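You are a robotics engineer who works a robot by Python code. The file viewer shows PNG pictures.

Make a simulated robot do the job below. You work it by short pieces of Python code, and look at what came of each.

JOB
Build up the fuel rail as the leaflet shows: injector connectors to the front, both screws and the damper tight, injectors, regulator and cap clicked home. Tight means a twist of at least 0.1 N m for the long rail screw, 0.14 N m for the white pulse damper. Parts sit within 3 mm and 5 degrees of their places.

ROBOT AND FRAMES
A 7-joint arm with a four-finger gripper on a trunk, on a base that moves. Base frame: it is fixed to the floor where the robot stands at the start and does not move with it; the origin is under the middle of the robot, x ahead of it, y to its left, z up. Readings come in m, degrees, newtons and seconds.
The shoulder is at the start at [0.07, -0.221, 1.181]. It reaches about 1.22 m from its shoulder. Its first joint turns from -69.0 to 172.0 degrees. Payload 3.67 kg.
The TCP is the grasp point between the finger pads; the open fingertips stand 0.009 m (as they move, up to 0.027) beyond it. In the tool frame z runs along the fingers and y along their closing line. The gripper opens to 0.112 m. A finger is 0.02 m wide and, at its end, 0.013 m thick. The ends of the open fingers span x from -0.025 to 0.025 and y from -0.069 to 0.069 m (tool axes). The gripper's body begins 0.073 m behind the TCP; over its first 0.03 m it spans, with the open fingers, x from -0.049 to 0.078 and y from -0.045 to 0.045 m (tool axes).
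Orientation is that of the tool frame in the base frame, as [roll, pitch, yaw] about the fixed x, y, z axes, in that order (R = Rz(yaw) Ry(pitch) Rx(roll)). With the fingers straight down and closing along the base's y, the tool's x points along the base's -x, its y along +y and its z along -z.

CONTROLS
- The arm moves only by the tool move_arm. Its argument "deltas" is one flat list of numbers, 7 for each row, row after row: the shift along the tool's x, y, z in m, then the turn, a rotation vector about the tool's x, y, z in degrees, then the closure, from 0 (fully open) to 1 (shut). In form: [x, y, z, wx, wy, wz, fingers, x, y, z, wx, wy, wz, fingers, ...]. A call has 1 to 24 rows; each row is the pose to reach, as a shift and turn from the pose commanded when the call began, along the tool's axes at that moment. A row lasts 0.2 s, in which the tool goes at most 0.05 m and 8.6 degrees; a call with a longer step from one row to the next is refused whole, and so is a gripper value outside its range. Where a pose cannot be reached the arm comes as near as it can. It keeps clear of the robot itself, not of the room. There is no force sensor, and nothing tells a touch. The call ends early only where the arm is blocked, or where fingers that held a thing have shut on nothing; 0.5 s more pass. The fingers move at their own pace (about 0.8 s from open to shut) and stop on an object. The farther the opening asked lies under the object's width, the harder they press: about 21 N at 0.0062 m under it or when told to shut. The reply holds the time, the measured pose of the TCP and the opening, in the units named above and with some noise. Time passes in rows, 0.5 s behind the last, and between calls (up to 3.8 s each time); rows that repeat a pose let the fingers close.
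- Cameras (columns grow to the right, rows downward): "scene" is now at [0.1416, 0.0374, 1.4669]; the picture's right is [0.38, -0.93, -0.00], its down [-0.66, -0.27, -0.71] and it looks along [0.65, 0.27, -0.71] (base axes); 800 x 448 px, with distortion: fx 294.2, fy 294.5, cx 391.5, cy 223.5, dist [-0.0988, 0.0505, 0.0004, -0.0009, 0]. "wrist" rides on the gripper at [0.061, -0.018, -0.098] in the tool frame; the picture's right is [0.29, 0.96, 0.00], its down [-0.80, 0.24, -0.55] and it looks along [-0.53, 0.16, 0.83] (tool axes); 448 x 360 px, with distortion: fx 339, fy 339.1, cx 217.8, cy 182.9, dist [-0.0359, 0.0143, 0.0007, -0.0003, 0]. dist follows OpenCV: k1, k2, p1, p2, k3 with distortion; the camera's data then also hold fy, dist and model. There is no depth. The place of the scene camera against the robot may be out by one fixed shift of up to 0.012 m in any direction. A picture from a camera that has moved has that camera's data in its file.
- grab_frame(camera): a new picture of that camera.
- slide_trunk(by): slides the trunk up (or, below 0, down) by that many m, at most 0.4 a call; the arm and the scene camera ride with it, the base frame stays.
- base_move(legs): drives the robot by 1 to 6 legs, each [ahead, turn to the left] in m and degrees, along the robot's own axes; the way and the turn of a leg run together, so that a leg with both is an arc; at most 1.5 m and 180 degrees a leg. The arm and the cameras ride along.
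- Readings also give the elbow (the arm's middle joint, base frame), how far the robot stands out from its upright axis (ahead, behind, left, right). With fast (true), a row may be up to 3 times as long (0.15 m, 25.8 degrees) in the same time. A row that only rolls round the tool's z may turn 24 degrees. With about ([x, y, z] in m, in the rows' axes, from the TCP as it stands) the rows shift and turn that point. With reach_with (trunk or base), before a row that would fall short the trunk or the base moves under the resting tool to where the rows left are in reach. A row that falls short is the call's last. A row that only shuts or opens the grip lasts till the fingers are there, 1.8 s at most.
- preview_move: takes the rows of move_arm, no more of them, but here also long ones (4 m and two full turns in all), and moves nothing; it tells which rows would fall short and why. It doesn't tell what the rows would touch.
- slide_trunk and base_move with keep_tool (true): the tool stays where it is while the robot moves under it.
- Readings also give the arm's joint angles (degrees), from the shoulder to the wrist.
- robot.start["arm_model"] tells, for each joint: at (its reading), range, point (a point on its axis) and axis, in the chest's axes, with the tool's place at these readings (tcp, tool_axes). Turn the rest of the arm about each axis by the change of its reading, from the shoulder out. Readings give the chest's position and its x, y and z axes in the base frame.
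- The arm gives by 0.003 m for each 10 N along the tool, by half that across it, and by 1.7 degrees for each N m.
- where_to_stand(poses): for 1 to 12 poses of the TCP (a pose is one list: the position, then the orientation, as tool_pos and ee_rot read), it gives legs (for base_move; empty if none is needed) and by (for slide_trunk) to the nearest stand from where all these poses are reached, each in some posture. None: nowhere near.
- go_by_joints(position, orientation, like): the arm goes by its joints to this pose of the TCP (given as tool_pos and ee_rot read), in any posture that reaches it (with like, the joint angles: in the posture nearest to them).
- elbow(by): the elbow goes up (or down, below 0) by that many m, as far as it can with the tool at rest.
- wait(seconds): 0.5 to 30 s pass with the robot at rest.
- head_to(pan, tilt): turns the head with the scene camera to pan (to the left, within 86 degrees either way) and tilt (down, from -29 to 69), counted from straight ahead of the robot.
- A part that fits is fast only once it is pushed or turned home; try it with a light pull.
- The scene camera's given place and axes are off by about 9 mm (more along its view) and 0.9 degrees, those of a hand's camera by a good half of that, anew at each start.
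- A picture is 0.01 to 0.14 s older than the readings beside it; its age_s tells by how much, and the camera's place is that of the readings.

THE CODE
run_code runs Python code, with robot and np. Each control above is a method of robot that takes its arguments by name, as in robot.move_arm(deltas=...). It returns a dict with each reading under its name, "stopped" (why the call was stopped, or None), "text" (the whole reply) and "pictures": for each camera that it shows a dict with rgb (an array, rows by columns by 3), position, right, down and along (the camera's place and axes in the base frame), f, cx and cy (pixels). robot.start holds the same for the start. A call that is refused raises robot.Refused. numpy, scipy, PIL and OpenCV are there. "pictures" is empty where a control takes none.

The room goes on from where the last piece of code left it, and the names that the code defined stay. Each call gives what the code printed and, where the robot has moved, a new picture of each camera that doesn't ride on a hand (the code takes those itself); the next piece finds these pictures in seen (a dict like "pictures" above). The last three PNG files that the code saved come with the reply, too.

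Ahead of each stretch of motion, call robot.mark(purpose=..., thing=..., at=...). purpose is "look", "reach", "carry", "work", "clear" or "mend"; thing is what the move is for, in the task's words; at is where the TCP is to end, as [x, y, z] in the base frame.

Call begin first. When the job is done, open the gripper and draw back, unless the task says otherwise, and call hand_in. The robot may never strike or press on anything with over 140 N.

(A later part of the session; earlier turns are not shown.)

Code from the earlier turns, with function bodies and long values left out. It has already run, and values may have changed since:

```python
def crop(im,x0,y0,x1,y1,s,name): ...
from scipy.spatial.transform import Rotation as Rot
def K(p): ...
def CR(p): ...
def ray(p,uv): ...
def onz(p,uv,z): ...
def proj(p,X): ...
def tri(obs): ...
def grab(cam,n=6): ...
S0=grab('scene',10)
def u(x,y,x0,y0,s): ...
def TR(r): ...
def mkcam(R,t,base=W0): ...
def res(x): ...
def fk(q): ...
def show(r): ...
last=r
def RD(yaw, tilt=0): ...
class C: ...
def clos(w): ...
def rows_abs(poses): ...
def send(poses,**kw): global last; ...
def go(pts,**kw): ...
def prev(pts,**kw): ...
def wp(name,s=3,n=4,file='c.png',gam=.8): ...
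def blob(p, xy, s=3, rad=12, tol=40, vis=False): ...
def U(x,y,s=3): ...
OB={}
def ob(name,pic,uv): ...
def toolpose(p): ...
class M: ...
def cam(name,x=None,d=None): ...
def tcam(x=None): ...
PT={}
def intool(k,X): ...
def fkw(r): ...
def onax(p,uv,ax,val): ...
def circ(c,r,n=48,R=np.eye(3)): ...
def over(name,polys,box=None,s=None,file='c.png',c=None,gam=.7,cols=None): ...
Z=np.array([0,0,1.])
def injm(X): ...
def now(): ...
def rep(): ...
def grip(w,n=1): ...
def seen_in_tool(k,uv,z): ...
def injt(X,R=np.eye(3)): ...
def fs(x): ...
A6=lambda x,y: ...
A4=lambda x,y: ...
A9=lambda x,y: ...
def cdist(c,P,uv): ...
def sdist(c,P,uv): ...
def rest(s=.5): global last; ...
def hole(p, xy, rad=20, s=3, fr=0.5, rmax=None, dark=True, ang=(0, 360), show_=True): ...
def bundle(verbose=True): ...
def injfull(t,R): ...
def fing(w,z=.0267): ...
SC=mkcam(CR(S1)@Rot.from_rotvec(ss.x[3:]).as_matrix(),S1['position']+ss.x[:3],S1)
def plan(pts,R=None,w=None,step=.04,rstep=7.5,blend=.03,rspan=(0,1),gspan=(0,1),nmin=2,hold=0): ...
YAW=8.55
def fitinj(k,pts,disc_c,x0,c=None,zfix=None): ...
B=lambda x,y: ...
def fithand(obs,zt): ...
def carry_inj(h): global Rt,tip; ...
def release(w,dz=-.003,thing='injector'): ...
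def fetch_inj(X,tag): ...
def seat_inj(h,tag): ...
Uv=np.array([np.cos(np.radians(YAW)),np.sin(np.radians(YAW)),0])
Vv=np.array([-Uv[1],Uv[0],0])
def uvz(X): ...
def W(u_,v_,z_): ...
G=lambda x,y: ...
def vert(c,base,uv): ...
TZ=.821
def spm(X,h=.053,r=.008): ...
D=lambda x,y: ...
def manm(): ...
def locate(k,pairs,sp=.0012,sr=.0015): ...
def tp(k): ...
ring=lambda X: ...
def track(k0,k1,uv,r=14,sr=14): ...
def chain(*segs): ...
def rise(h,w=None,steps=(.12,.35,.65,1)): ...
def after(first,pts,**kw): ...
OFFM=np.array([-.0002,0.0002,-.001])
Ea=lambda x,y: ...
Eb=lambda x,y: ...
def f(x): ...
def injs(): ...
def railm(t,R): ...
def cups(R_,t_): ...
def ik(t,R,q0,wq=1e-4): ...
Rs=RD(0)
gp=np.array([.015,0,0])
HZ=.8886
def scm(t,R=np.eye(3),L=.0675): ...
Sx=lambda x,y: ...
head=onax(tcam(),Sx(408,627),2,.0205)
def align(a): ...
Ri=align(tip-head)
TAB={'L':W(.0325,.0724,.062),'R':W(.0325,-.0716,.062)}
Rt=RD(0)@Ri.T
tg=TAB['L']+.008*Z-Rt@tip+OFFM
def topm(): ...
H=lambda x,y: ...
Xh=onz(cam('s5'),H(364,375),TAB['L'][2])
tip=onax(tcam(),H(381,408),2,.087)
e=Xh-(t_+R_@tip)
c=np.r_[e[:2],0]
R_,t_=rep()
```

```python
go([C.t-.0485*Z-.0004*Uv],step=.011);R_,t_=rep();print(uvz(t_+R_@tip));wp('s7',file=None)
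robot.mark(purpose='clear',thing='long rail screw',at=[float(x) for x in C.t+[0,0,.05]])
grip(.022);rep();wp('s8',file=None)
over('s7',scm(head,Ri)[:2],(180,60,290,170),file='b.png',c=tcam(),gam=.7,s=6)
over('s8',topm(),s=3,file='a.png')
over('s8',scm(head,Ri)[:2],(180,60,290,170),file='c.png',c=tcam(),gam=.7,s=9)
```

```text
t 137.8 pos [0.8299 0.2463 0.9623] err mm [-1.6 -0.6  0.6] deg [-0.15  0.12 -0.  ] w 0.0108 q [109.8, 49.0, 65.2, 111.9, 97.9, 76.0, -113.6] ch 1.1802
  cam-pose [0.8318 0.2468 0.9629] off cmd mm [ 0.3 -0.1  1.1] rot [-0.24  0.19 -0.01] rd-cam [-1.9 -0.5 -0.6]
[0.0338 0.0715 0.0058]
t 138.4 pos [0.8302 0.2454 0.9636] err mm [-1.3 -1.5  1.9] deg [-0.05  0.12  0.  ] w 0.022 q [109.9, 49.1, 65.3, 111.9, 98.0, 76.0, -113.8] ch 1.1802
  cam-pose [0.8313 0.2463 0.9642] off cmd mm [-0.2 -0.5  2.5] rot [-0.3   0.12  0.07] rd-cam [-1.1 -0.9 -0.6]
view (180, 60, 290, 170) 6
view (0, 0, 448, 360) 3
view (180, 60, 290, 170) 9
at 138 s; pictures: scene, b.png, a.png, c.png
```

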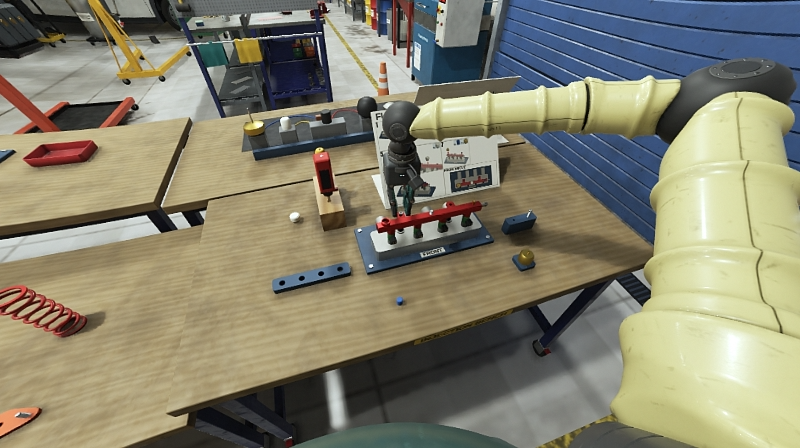

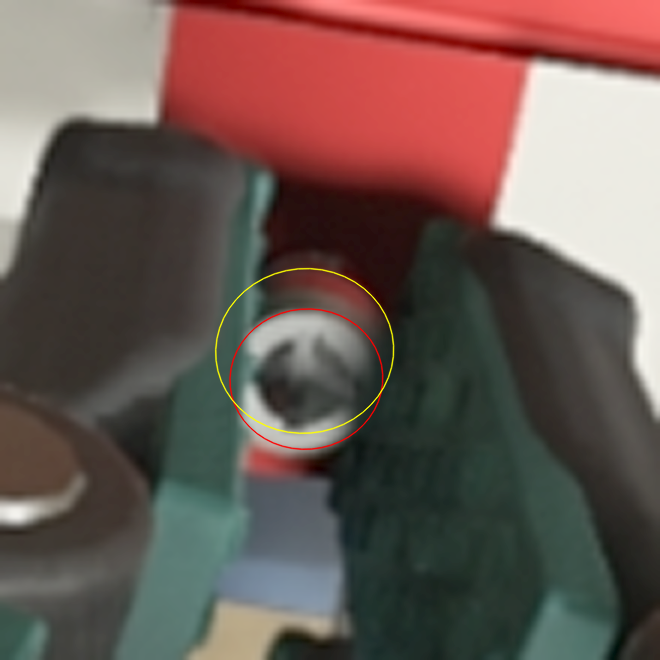

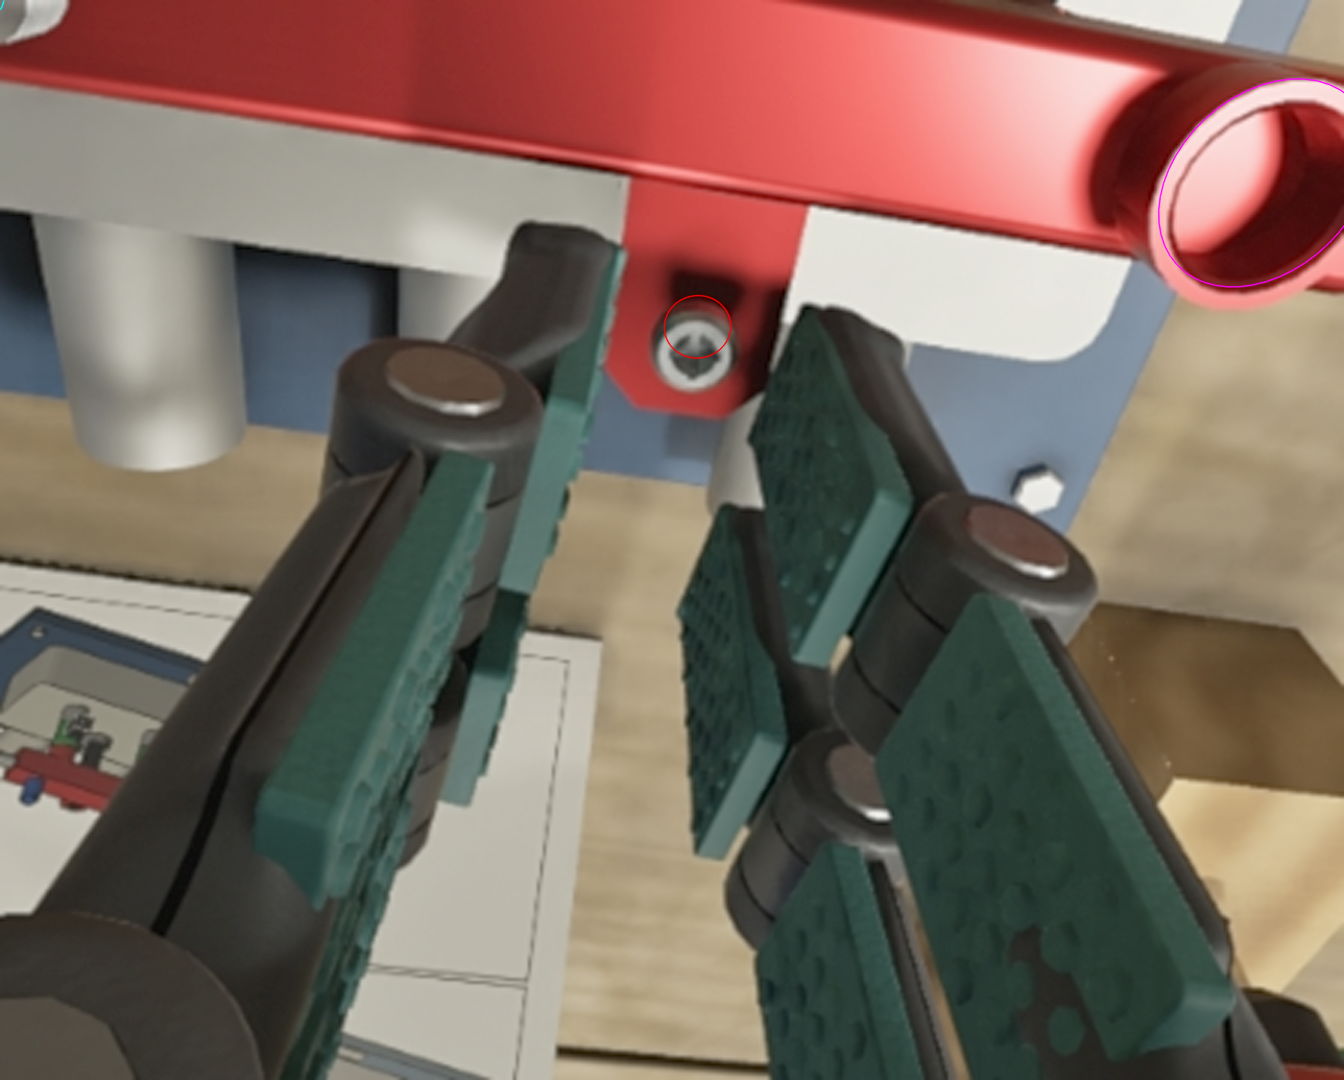

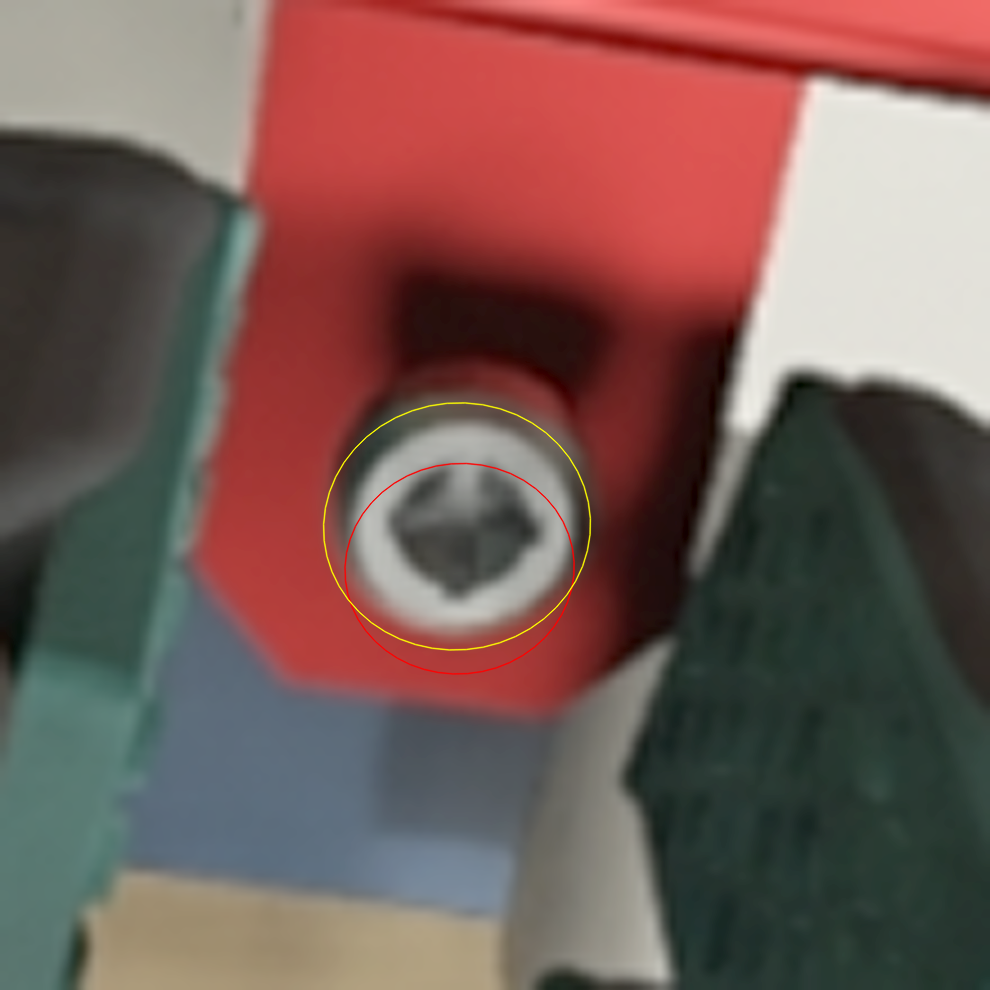

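```python
X=PT['sc2'];OFS=np.array([.001,.0007,-.001])
tg=np.r_[(X-Rs@gp)[:2],.930]+OFS
robot.mark(purpose='reach',thing='long rail screw',at=[float(tg[0]),float(tg[1]),0.909])
go([np.r_[C.t[:2],1.02],np.r_[tg[:2],1.015],tg],R=Rot.from_rotvec([-.002,-.004,0]).as_matrix()@Rs,w=.028,gspan=(.3,.7),rspan=(.12,.9),blend=.035,step=.048,hold=1);rep();wp('t1',file=None)
over('t1',[circ(PT['sc2'],.0046)],(180,60,290,170),s=9,file='a.png')
```

```text
t 142.3 pos [ 0.8363 -0.1445  0.9273] err mm [-0.8 -0.6 -1.7] deg [0.21 0.03 0.  ] w 0.0281 q [114.0, 79.4, 59.0, 101.0, 92.7, 81.8, -152.8] ch 1.1807
  cam-pose [ 0.8386 -0.1446  0.929 ] off cmd mm [ 1.5 -0.7 -0. ] rot [-0.02  0.03  0.07] rd-cam [-2.3  0.1 -1.7]
view (180, 60, 290, 170) 9
at 142 s; pictures: scene, a.png
```

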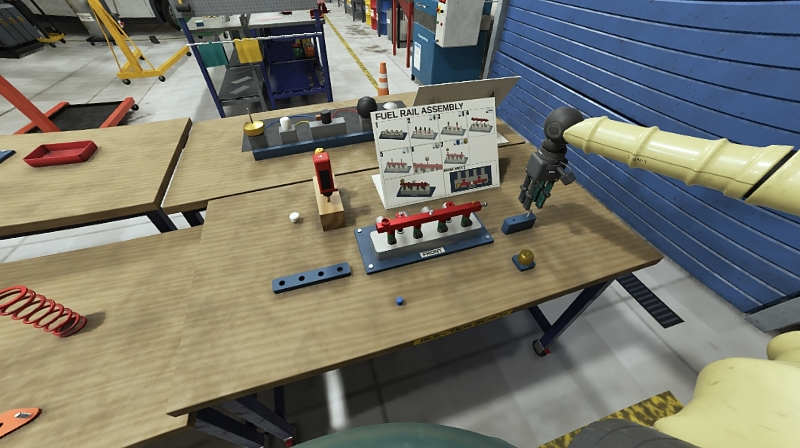

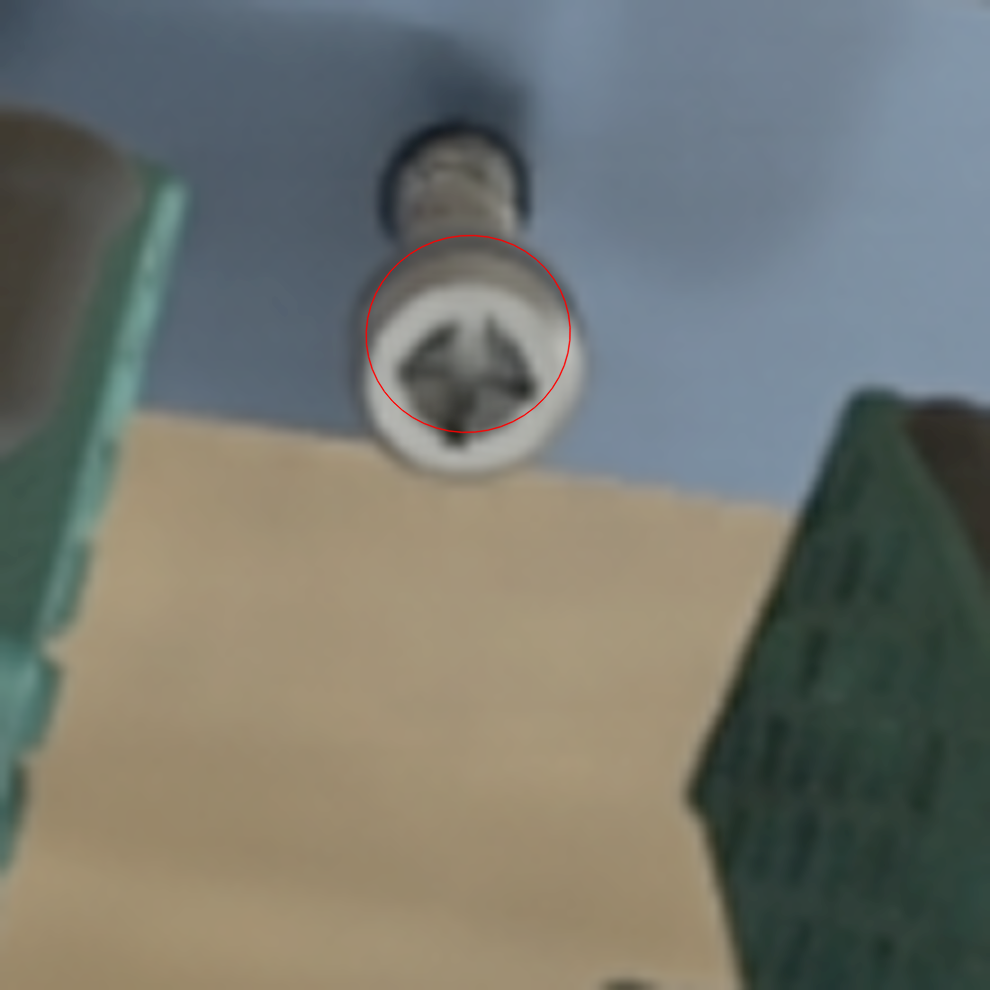

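```python
e=seen_in_tool('t1',u(467,380,180,60,9),HZ);print(e);dz=e[2]-.0205;e=e-gp;e[2]=0
go([C.t+C.R@e-dz*Z],w=.019,step=.009,gspan=(.0,.8),hold=1);rep();p=wp('t2',file=None)
q=track('s2','t2',u(459,491,180,70,9),r=12);e=onax(tcam(),q,2,.0205);print(e)
assert abs(e[1])<.0012 and abs(e[0]-.015)<.003
grip(.003);rep()
robot.mark(purpose='carry',thing='long rail screw',at=[float(x) for x in W(.047,-.074,.095)])
go([C.t+.052*Z],step=.010);rep();wp('t4',file=None)
over('t4',scm(np.array([.0146,0,.0205])),(180,45,290,170),file='a.png',c=tcam(),gam=.7,s=8)
```

```text
[0.0157 0.0007 0.0403]
t 143.4 pos [ 0.8346 -0.1443  0.9101] err mm [-1.8 -1.2  0.9] deg [0.21 0.03 0.  ] w 0.0197 q [113.0, 79.4, 58.1, 101.0, 92.3, 79.9, -152.7] ch 1.1807
  cam-pose [ 0.8366 -0.1438  0.9105] off cmd mm [ 0.2 -0.7  1.3] rot [0.06 0.1  0.11] rd-cam [-2.  -0.5 -0.4]
track [0.1 0.2] 0.95
[0.0144 0.0003 0.0205]
t 144.0 pos [ 0.8346 -0.1435  0.911 ] err mm [-1.8 -0.4  1.8] deg [0.21 0.03 0.  ] w 0.0109 q [113.0, 79.4, 58.1, 100.9, 92.3, 80.0, -152.7] ch 1.1807
  cam-pose [ 0.8363 -0.1443  0.9112] off cmd mm [-0.1 -1.1  2.1] rot [0.18 0.08 0.06] rd-cam [-1.7  0.8 -0.2]
t 146.0 pos [ 0.8343 -0.1436  0.9608] err mm [-2.1 -0.5 -0.4] deg [0.21 0.03 0.  ] w 0.0109 q [116.0, 79.8, 60.9, 101.2, 93.7, 85.5, -152.8] ch 1.1783
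  cam-pose [ 0.8367 -0.1434  0.9633] off cmd mm [ 0.3 -0.2  2.1] rot [ 0.06 -0.   -0.03] rd-cam [-2.4 -0.2 -2.5]
view (180, 45, 290, 170) 8
at 146 s; pictures: scene, a.png
```

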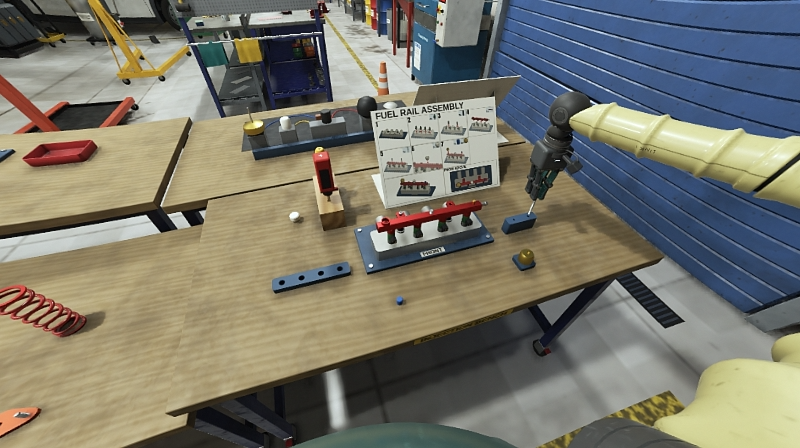

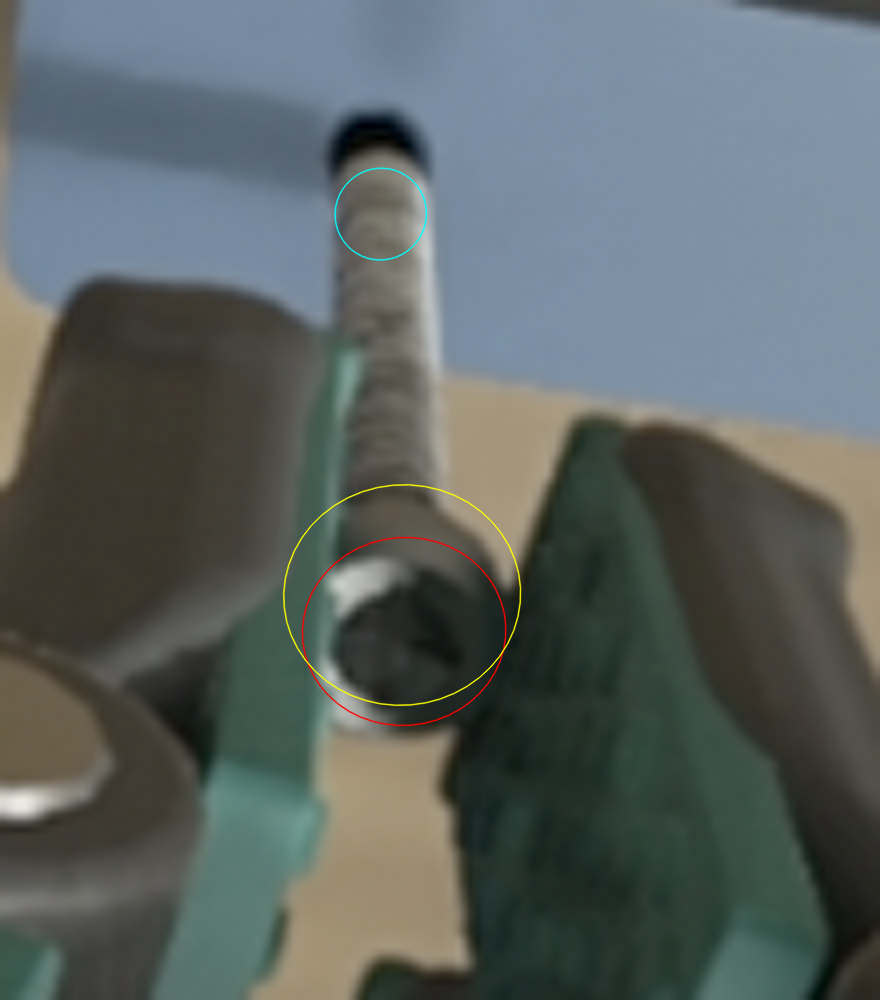

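```python
head=onax(tcam(),Sx(396,648),2,.0212);tip=onax(tcam(),Sx(378,195),2,.0877);print(head,tip)
Ri=align(tip-head);Rt=RD(0)@Ri.T
TAB={'L':W(.0332,.0718,.062),'R':W(.0332,-.0722,.062)}
tg=TAB['R']+.007*Z-Rt@tip+[0.0005,.0005,-.0015]
go([np.r_[C.t[:2],1.065],np.r_[tg[:2],1.065],tg],R=Rot.from_rotvec([0,-.003,0]).as_matrix()@Rt,blend=.04,step=.045,hold=1);R_,t_=rep();print(uvz(t_+R_@tip));wp('t5',file=None)
over('t5',topm(),s=3,file='a.png');over('t5',topm(),(200,40,260,100),file='b.png',s=14)
```

```text
[0.0135 0.     0.0212] [ 0.0156 -0.0005  0.0877]
t 149.4 pos [0.8489 0.102  1.0242] err mm [-2.4 -2.4 -1.3] deg [-0.01  0.15  0.01] w 0.0109 q [115.6, 61.9, 65.4, 109.5, 99.3, 83.1, -128.2] ch 1.1815
  cam-pose [0.851  0.1028 1.0256] off cmd mm [-0.3 -1.6  0.2] rot [-0.12  0.18 -0.03] rd-cam [-2.1 -0.8 -1.4]
[ 0.0332 -0.0735  0.0677]
view (0, 0, 448, 360) 3
view (200, 40, 260, 100) 14
at 149 s; pictures: scene, a.png, b.png
```

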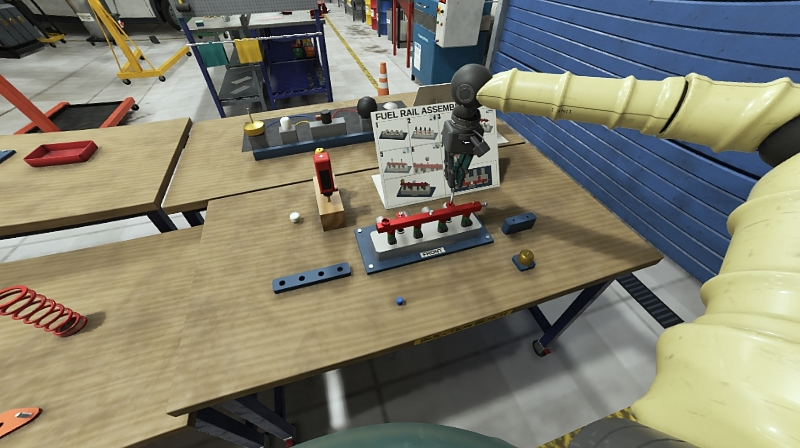

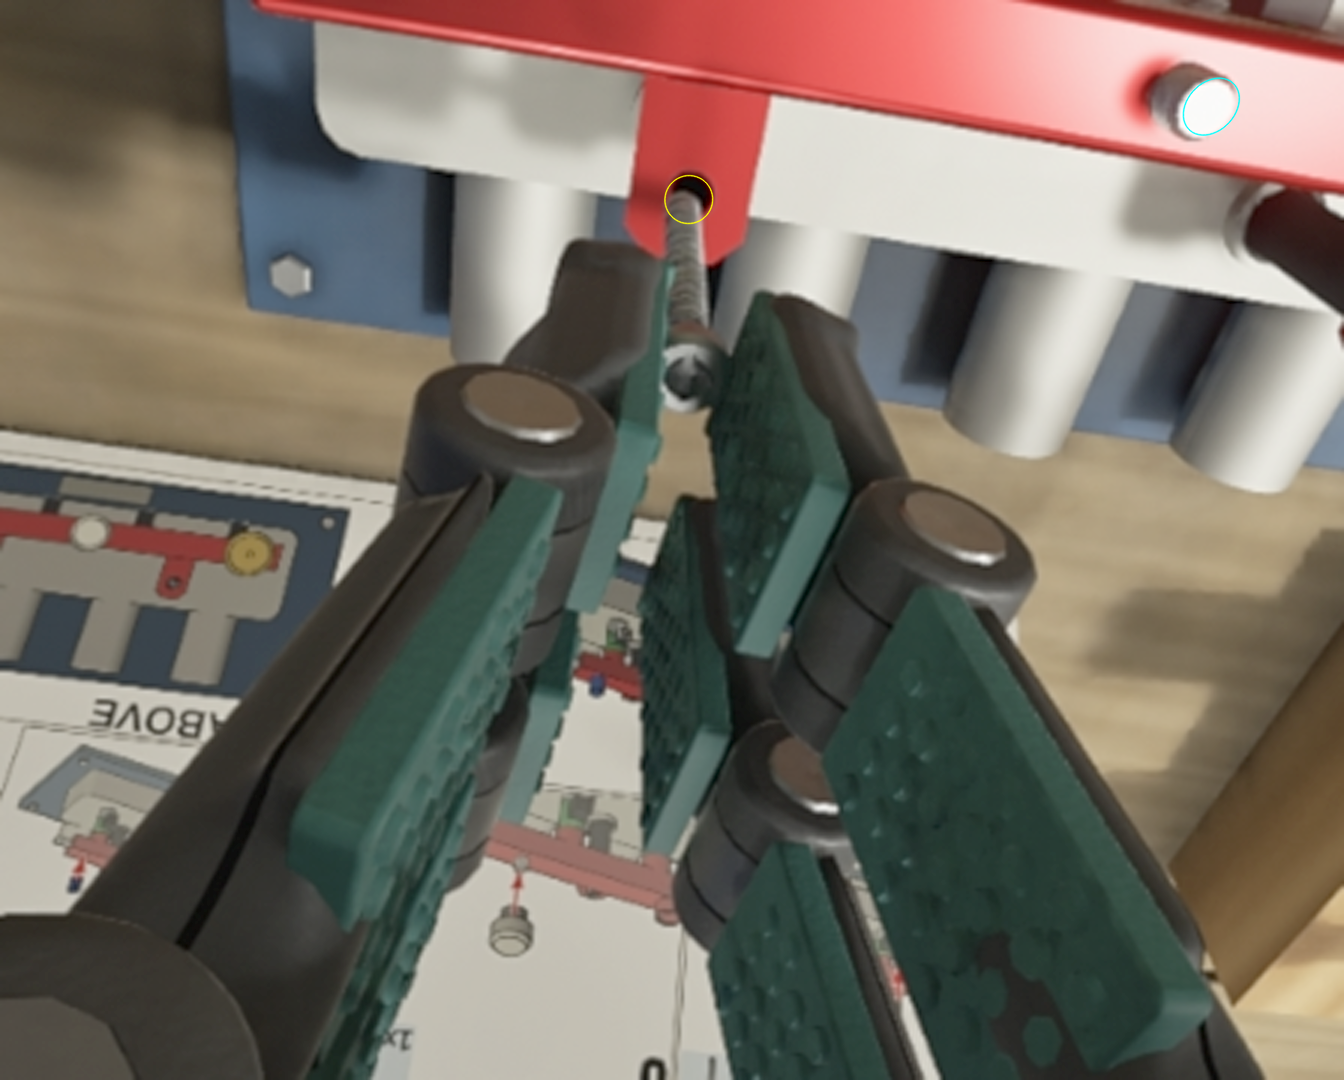

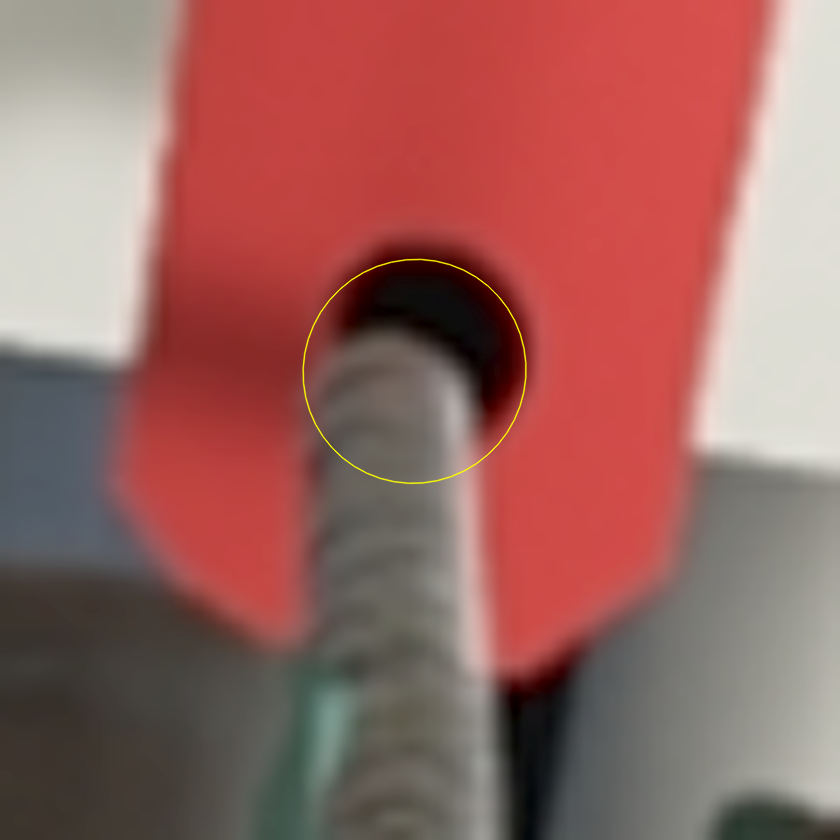

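```python
Xh=onz(cam('t5'),H(425,353),TAB['R'][2]);R_,t_=tp('t5');tip=onax(tcam(),H(384,410),2,.0877)
e=Xh-(t_+R_@tip);print(uvz(Xh),tip,e)
c=np.r_[e[:2],0]*.85
go([C.t+c-.002*Z,C.t+c+(e[2]-.007)*Z],step=.004,blend=.0015);R_,t_=rep();print(uvz(t_+R_@tip));wp('t6',file=None)
over('t6',scm(head,Ri),(180,40,290,170),file='a.png',c=tcam(),gam=.7,s=7)
```

```text
[ 0.0324 -0.0719  0.062 ] [ 0.0156 -0.0004  0.0877] [-0.0009  0.0014 -0.0057]
t 150.9 pos [0.8496 0.1044 1.011 ] err mm [-1.  -1.3 -1.8] deg [-0.11  0.15  0.  ] w 0.0109 q [114.3, 61.9, 65.7, 109.8, 98.5, 82.5, -127.7] ch 1.1801
  cam-pose [0.8514 0.1055 1.0121] off cmd mm [ 0.9 -0.1 -0.7] rot [-0.24  0.11 -0.01] rd-cam [-1.8 -1.1 -1.1]
[ 0.034  -0.071   0.0541]
view (180, 40, 290, 170) 7
at 151 s; pictures: scene, a.png
```

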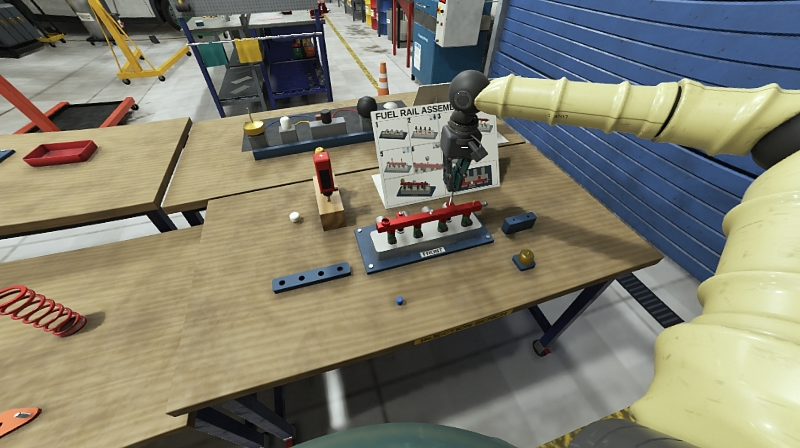

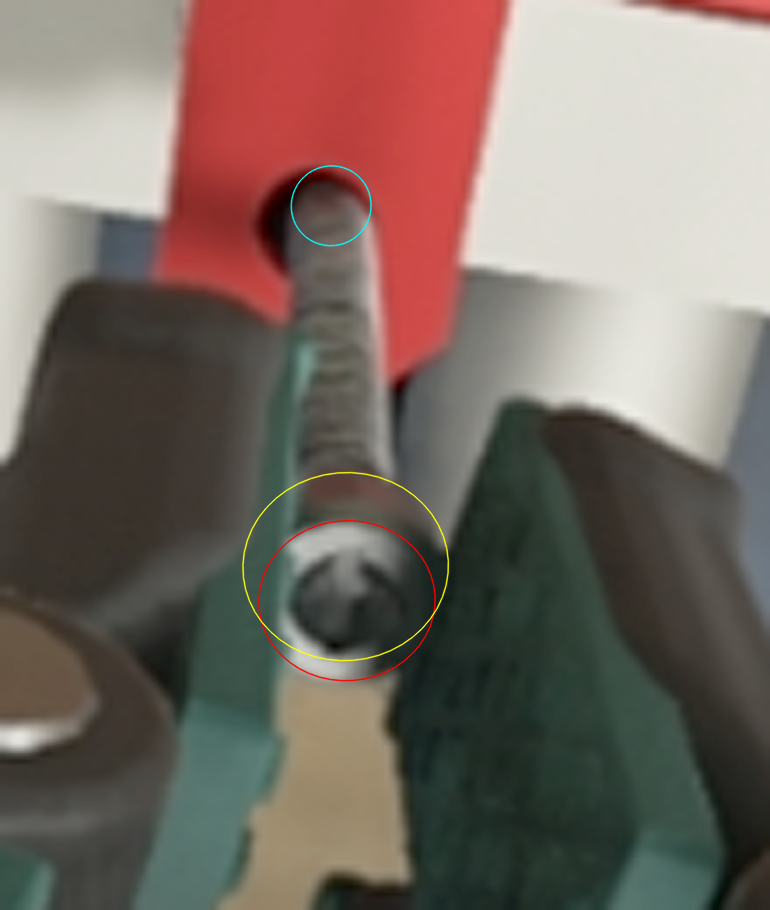

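```python
go([C.t-.0495*Z-.0004*Uv-.0007*Vv],step=.011);R_,t_=rep();print(uvz(t_+R_@tip));wp('t7',file=None)
robot.mark(purpose='clear',thing='long rail screw',at=[float(x) for x in C.t+[0,0,.05]])
grip(.022);rep();wp('t8',file=None)
over('t8',scm(head,Ri)[:2],(180,60,290,170),file='c.png',c=tcam(),gam=.7,s=7)
X,e=tri([(cam('w3'),U(472,1031)),(cam('w4'),U(369,1058)),(cam('s5'),U(1116,750))]);print(X,e,uvz(X));DB=X
for uv in((247,307),(262,345),(285,530),(292,548)): print(uv,vert(SC,X,u(*uv,280,105,6)))
S9=grab('scene',10);crop(S9['rgb'],300,140,355,235,11,'a.png');crop(S0['rgb'],345,110,400,195,12,'b.png')
```

```text
t 152.7 pos [0.8501 0.1043 0.9629] err mm [-0.2 -0.6 -0.4] deg [-0.11  0.25  0.  ] w 0.0109 q [111.4, 61.7, 63.7, 109.9, 95.8, 78.5, -127.3] ch 1.1801
  cam-pose [0.8512 0.1052 0.9643] off cmd mm [0.9 0.3 1. ] rot [-0.21  0.28 -0.12] rd-cam [-1.1 -0.9 -1.4]
[ 0.0335 -0.0712  0.0064]
t 153.3 pos [0.8502 0.1039 0.9617] err mm [-0.1 -1.  -1.6] deg [-0.11  0.25  0.  ] w 0.0218 q [111.4, 61.8, 63.6, 110.0, 95.8, 78.5, -127.3] ch 1.1801
  cam-pose [0.8509 0.1048 0.9643] off cmd mm [ 0.7 -0.1  1. ] rot [-0.12  0.23  0.  ] rd-cam [-0.7 -0.9 -2.6]
view (180, 60, 290, 170) 7
[0.9494 0.4378 0.8922] [array([ 0.1, -0.6]), array([-0.5, -0.7]), array([0.7, 1.1])] [0.1929 0.2412 0.0224]
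(247, 307) (np.float64(0.15548936419249818), array([-0.4,  0.1]))
(262, 345) (np.float64(0.13500752018281542), array([-1.6,  0.3]))
(285, 530) (np.float64(0.0300281811425179), array([ 0.7, -0.1]))
(292, 548) (np.float64(0.018196749086535367), array([ 0.2, -0. ]))
at 153 s; pictures: scene, c.png, a.png, b.png
```

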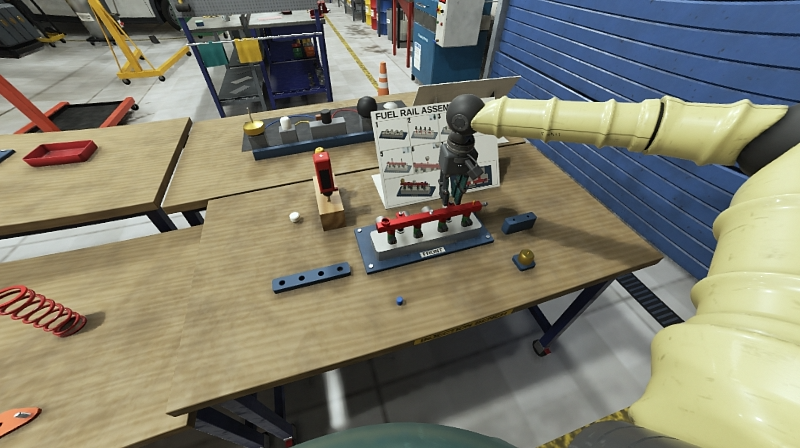

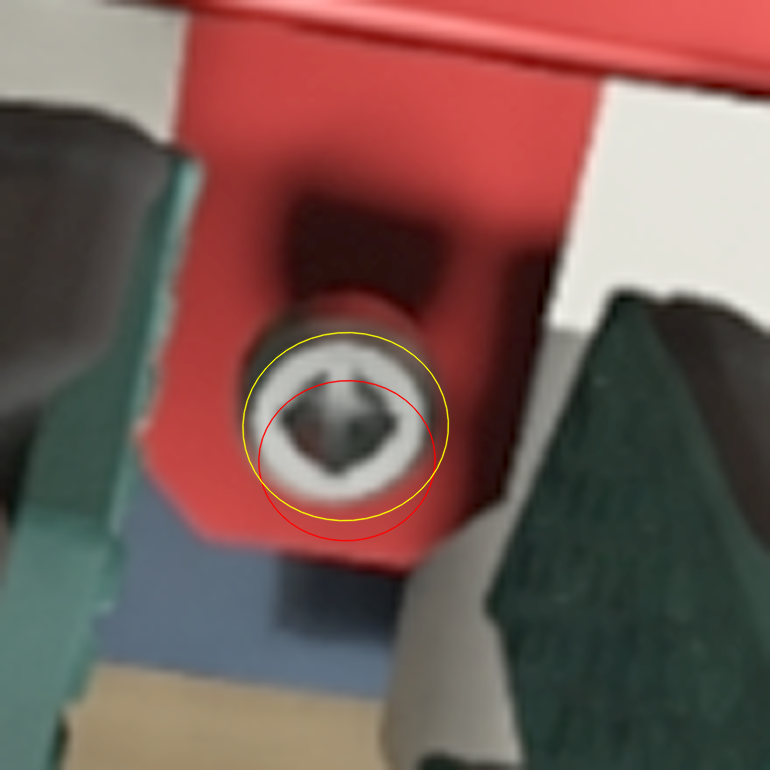

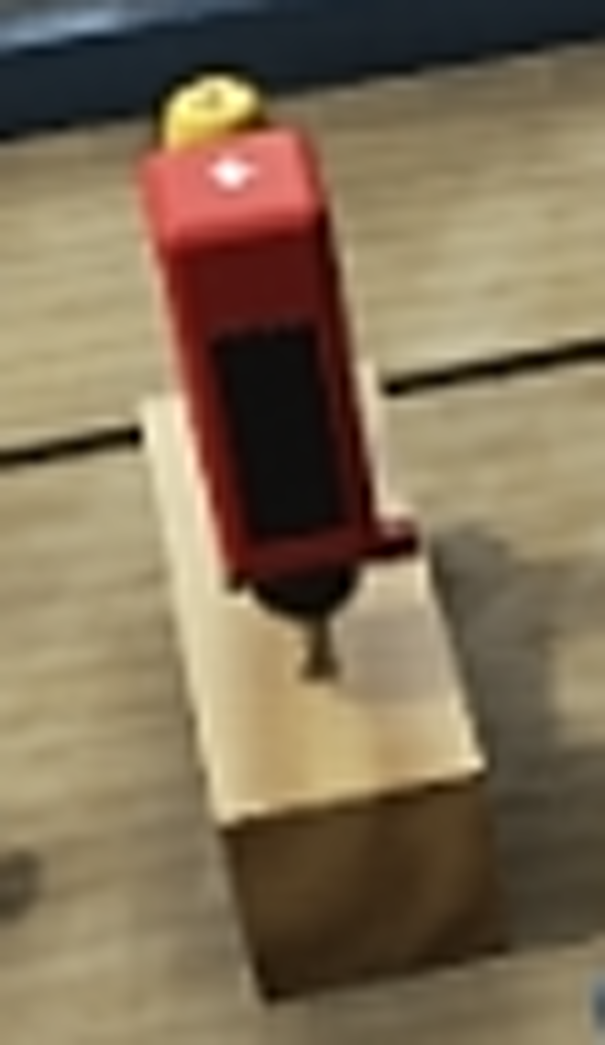

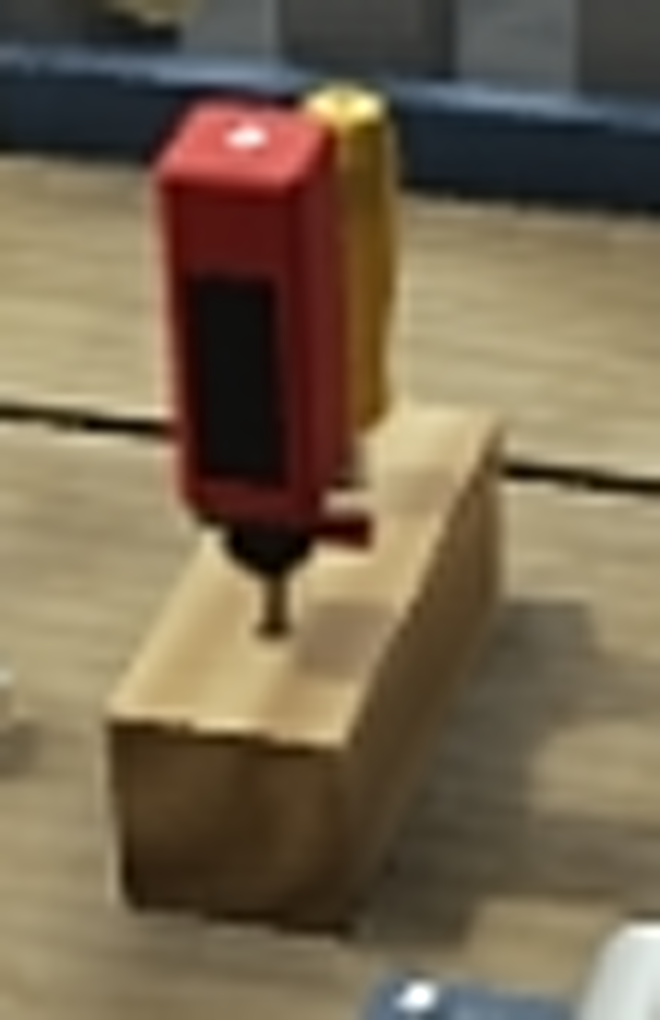

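```python
robot.mark(purpose='reach',thing='cordless screwdriver',at=[float(DB[0]),float(DB[1]),1.01])
P1=W(.085,.235,0);P1[2]=1.10
go([np.r_[C.t[:2],1.04],P1],R=RD(YAW),w=.075,gspan=(.15,.8),rspan=(.15,.9),blend=.04,step=.045,hold=1);rep();wp('d1',file='a.png');
```

```text
t 156.8 pos [0.8418 0.4161 1.0996] err mm [-1.8  0.5 -0.4] deg [-0.11  0.08 -0.05] w 0.0749 q [114.7, 31.2, 73.4, 100.5, 110.2, 83.5, -116.4] ch 1.1796
  cam-pose [0.8431 0.4163 1.1004] off cmd mm [-0.5  0.7  0.4] rot [-0.23 -0.05  0.05] rd-cam [-1.3 -0.2 -0.8]
at 157 s; pictures: scene, a.png
```

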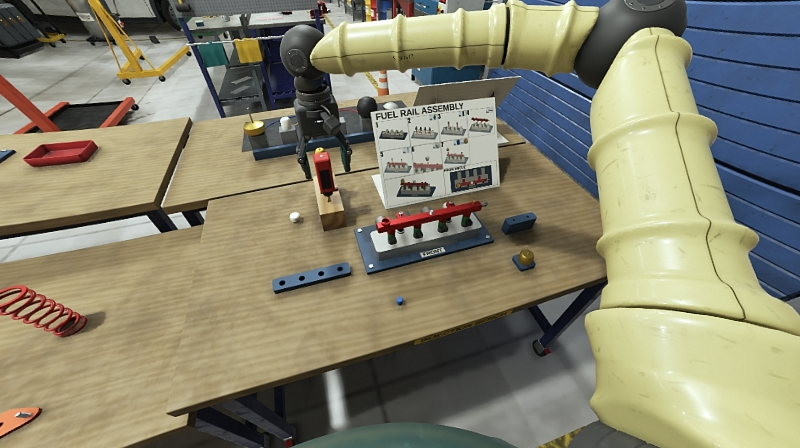

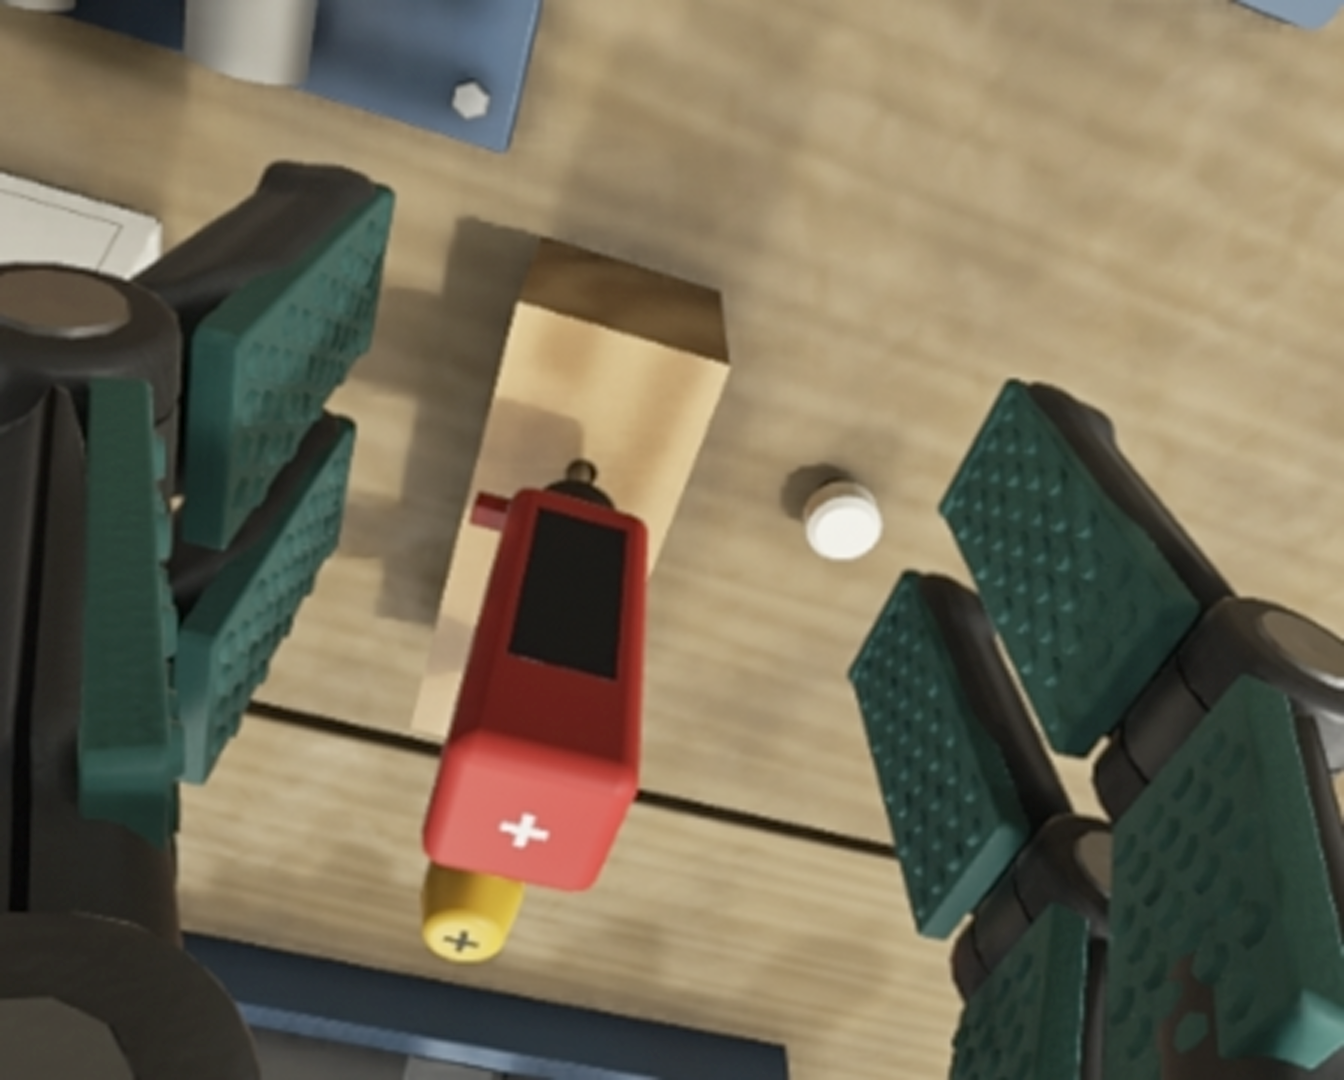

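```python
c=cam('d1')
X,e=tri([(cam('w3'),U(472,1031)),(cam('w4'),U(369,1058)),(cam('s5'),U(1116,750)),(c,U(581,473))]);print(X,e);DB=X
h,e=vert(c,DB,U(523,831));print(h,e);DT,e=tri([(c,U(523,831)),(SC,u(247,307,280,105,6))]);print(DT,e)
print('yellow',tri([(c,U(461,941)),(SC,u(213,99,300,140,11))]))
for xy in((424,840),(435,785),(600,880),(634,800),(470,872),(560,888)): print(xy,uvz(onz(c,U(*xy),DT[2]-.003))-uvz(DT))
a=onz(c,U(518,302),.891);b_=onz(c,U(730,364),.891);print(np.degrees(np.arctan2(-(b_-a)[0],(b_-a)[1])),uvz(a),uvz(b_))
ob('damper','d1',U(843,527));X,e=tri([(cam(k),v) for k,v in OB['damper'].items()]);print('damper',X,e);PT['damper']=X
def box(t,R,a,b,z): return np.array([t+R@np.array([x,y,z]) for x,y in((a,b),(a,-b),(-a,-b),(-a,b),(a,b))])
over('d1',[box(DT,RD(YAW),.02,.02,z) for z in(0,.12)],(120,135,310,330),file='a.png')
over('w4',[circ(PT['damper'],.012),circ(PT['damper']-.003*Z,.014),circ(PT['damper']-.016*Z,.014),circ(np.r_[PT['damper'][:2],TZ],.009)],(210,300,270,355),file='b.png',s=14)
```

```text
[0.951  0.4384 0.8914] [array([ 0.2, -0.4]), array([-0.1, -0.5]), array([0. , 1.7]), array([ 0.2, -0.8])]
0.1561859532574417 [2.5 0.4]
[0.9543 0.4376 1.0449] [array([-0.2, -0.2]), array([-0.1, -0. ])]
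yellow (array([1.0398, 0.4491, 1.0164]), [array([0.3, 0.6]), array([0.2, 0.1])])
(424, 840) [ 0.0137 -0.0199 -0.003 ]
(435, 785) [-0.0047 -0.0207 -0.003 ]
(600, 880) [ 0.0147  0.0214 -0.003 ]
(634, 800) [-0.0135  0.0212 -0.003 ]
(470, 872) [ 0.0213 -0.0078 -0.003 ]
(560, 888) [ 0.0204  0.0133 -0.003 ]
8.777986219603196 [0.143  0.2073 0.0212] [0.1427 0.2767 0.0212]
damper [0.9539 0.5532 0.846 ] [array([-0.8, -0.3]), array([-0.2, -0.4]), array([ 0.2, -0.3]), array([0.9, 0.9])]
view (120, 135, 310, 330) 5
view (210, 300, 270, 355) 14
at 157 s; pictures: a.png, b.png
```

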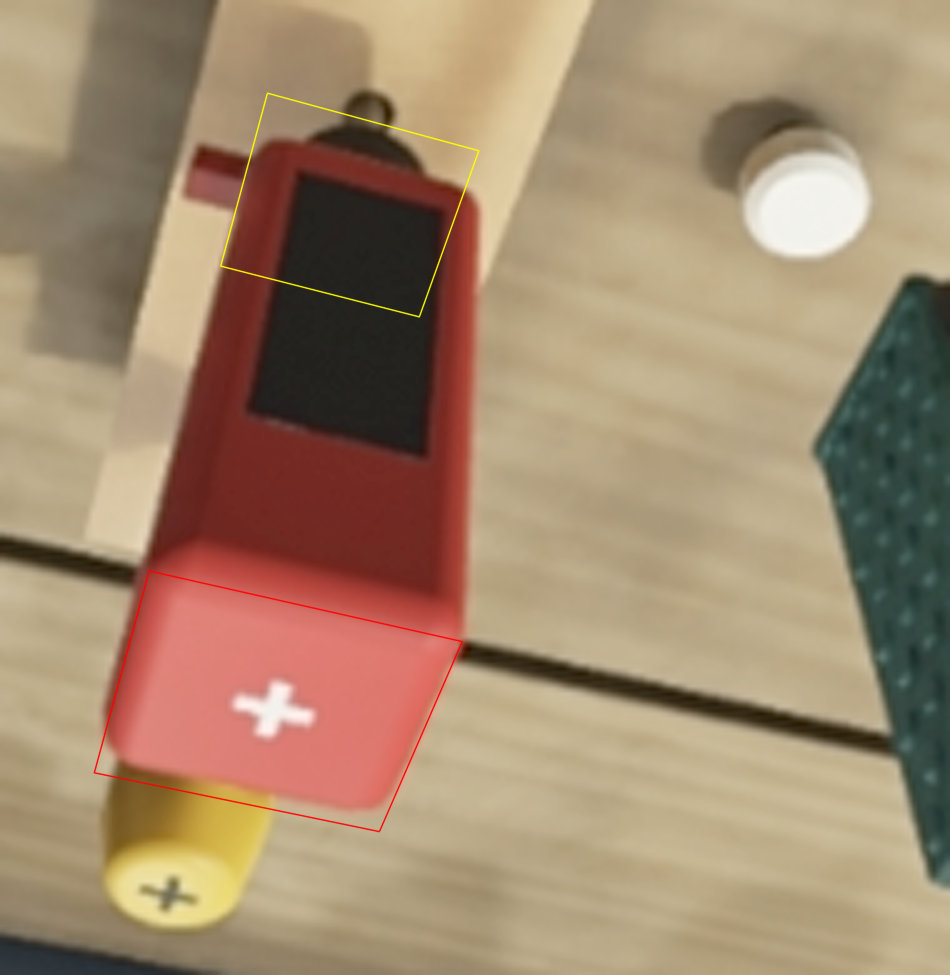

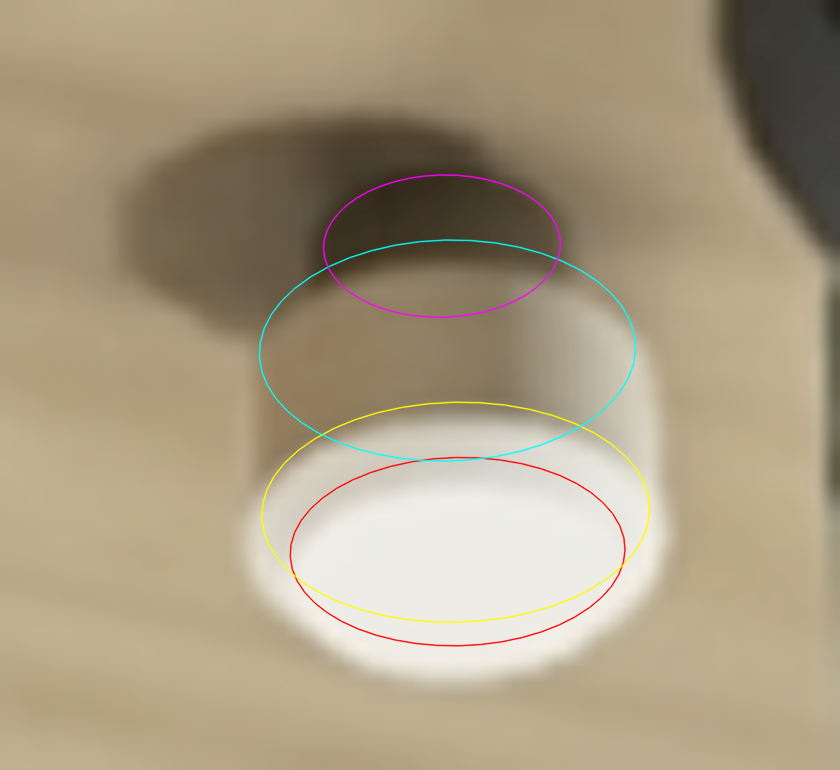

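```python
for w_,xy,x in[(36,(1040,610),.025),(36,(1188,982),.025),(36,(940,770),.005),(50,(1113,630),.025),(50,(1222,990),.025),(22,(980,596),.025),(22,(1160,990),.025),(75,(1245,680),.025),(75,(1300,990),.025)]: print(w_,onax(tcam(),U(*xy),0,x))
G_=np.r_[DT[:2]-.001*Uv[:2]+.003*Uv[:2],1.0]
prev([np.r_[G_[:2],1.10],G_,G_+.1*Z],R=RD(YAW))
print(ik(G_,RD(YAW),last['joint angles']))
```

```text
36 [ 0.025   0.024  -0.0301]
36 [ 0.025   0.0215 -0.0625]
36 [ 0.005   0.0257 -0.0282]
50 [ 0.025   0.0305 -0.0301]
50 [ 0.025   0.0235 -0.0625]
22 [ 0.025   0.0187 -0.0304]
22 [ 0.025   0.0195 -0.0633]
75 [ 0.025   0.0416 -0.0323]
75 [ 0.025   0.029  -0.0615]
every row is in reach
(array([ 107.,   23.,   69.,   83.,  108.,   78., -127.]), 0.0)
at 157 s; pictures: scene
```

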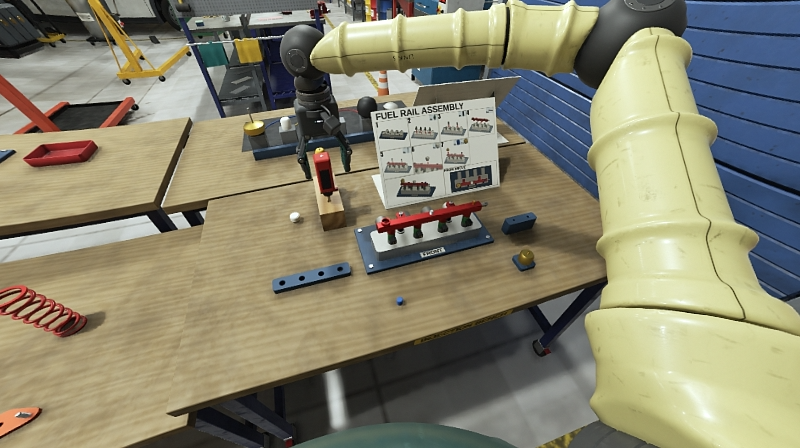

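```python
G_=np.r_[DT[:2]-.0038*Uv[:2],1.007]
go([np.r_[G_[:2],1.095],np.r_[G_[:2],1.045]],w=.058,gspan=(.0,.5),blend=.018,step=.03,hold=0);rep();wp('d2',file=None)
over('d2',[box(DT,RD(YAW),.021,.02,z) for z in(0.003,.108)]+[[DT]],file='a.png',s=3)
```

```text
t 159.0 pos [0.9486 0.4377 1.0441] err mm [-2.   0.7 -0.9] deg [-0.08 -0.11  0.05] w 0.0585 q [108.4, 24.5, 71.6, 83.8, 107.7, 81.9, -126.2] ch 1.1796
  cam-pose [0.9501 0.4374 1.0456] off cmd mm [-0.5  0.4  0.6] rot [-0.29 -0.21  0.13] rd-cam [-1.5  0.3 -1.5]
view (0, 0, 448, 360) 3
at 159 s; pictures: scene, a.png
```

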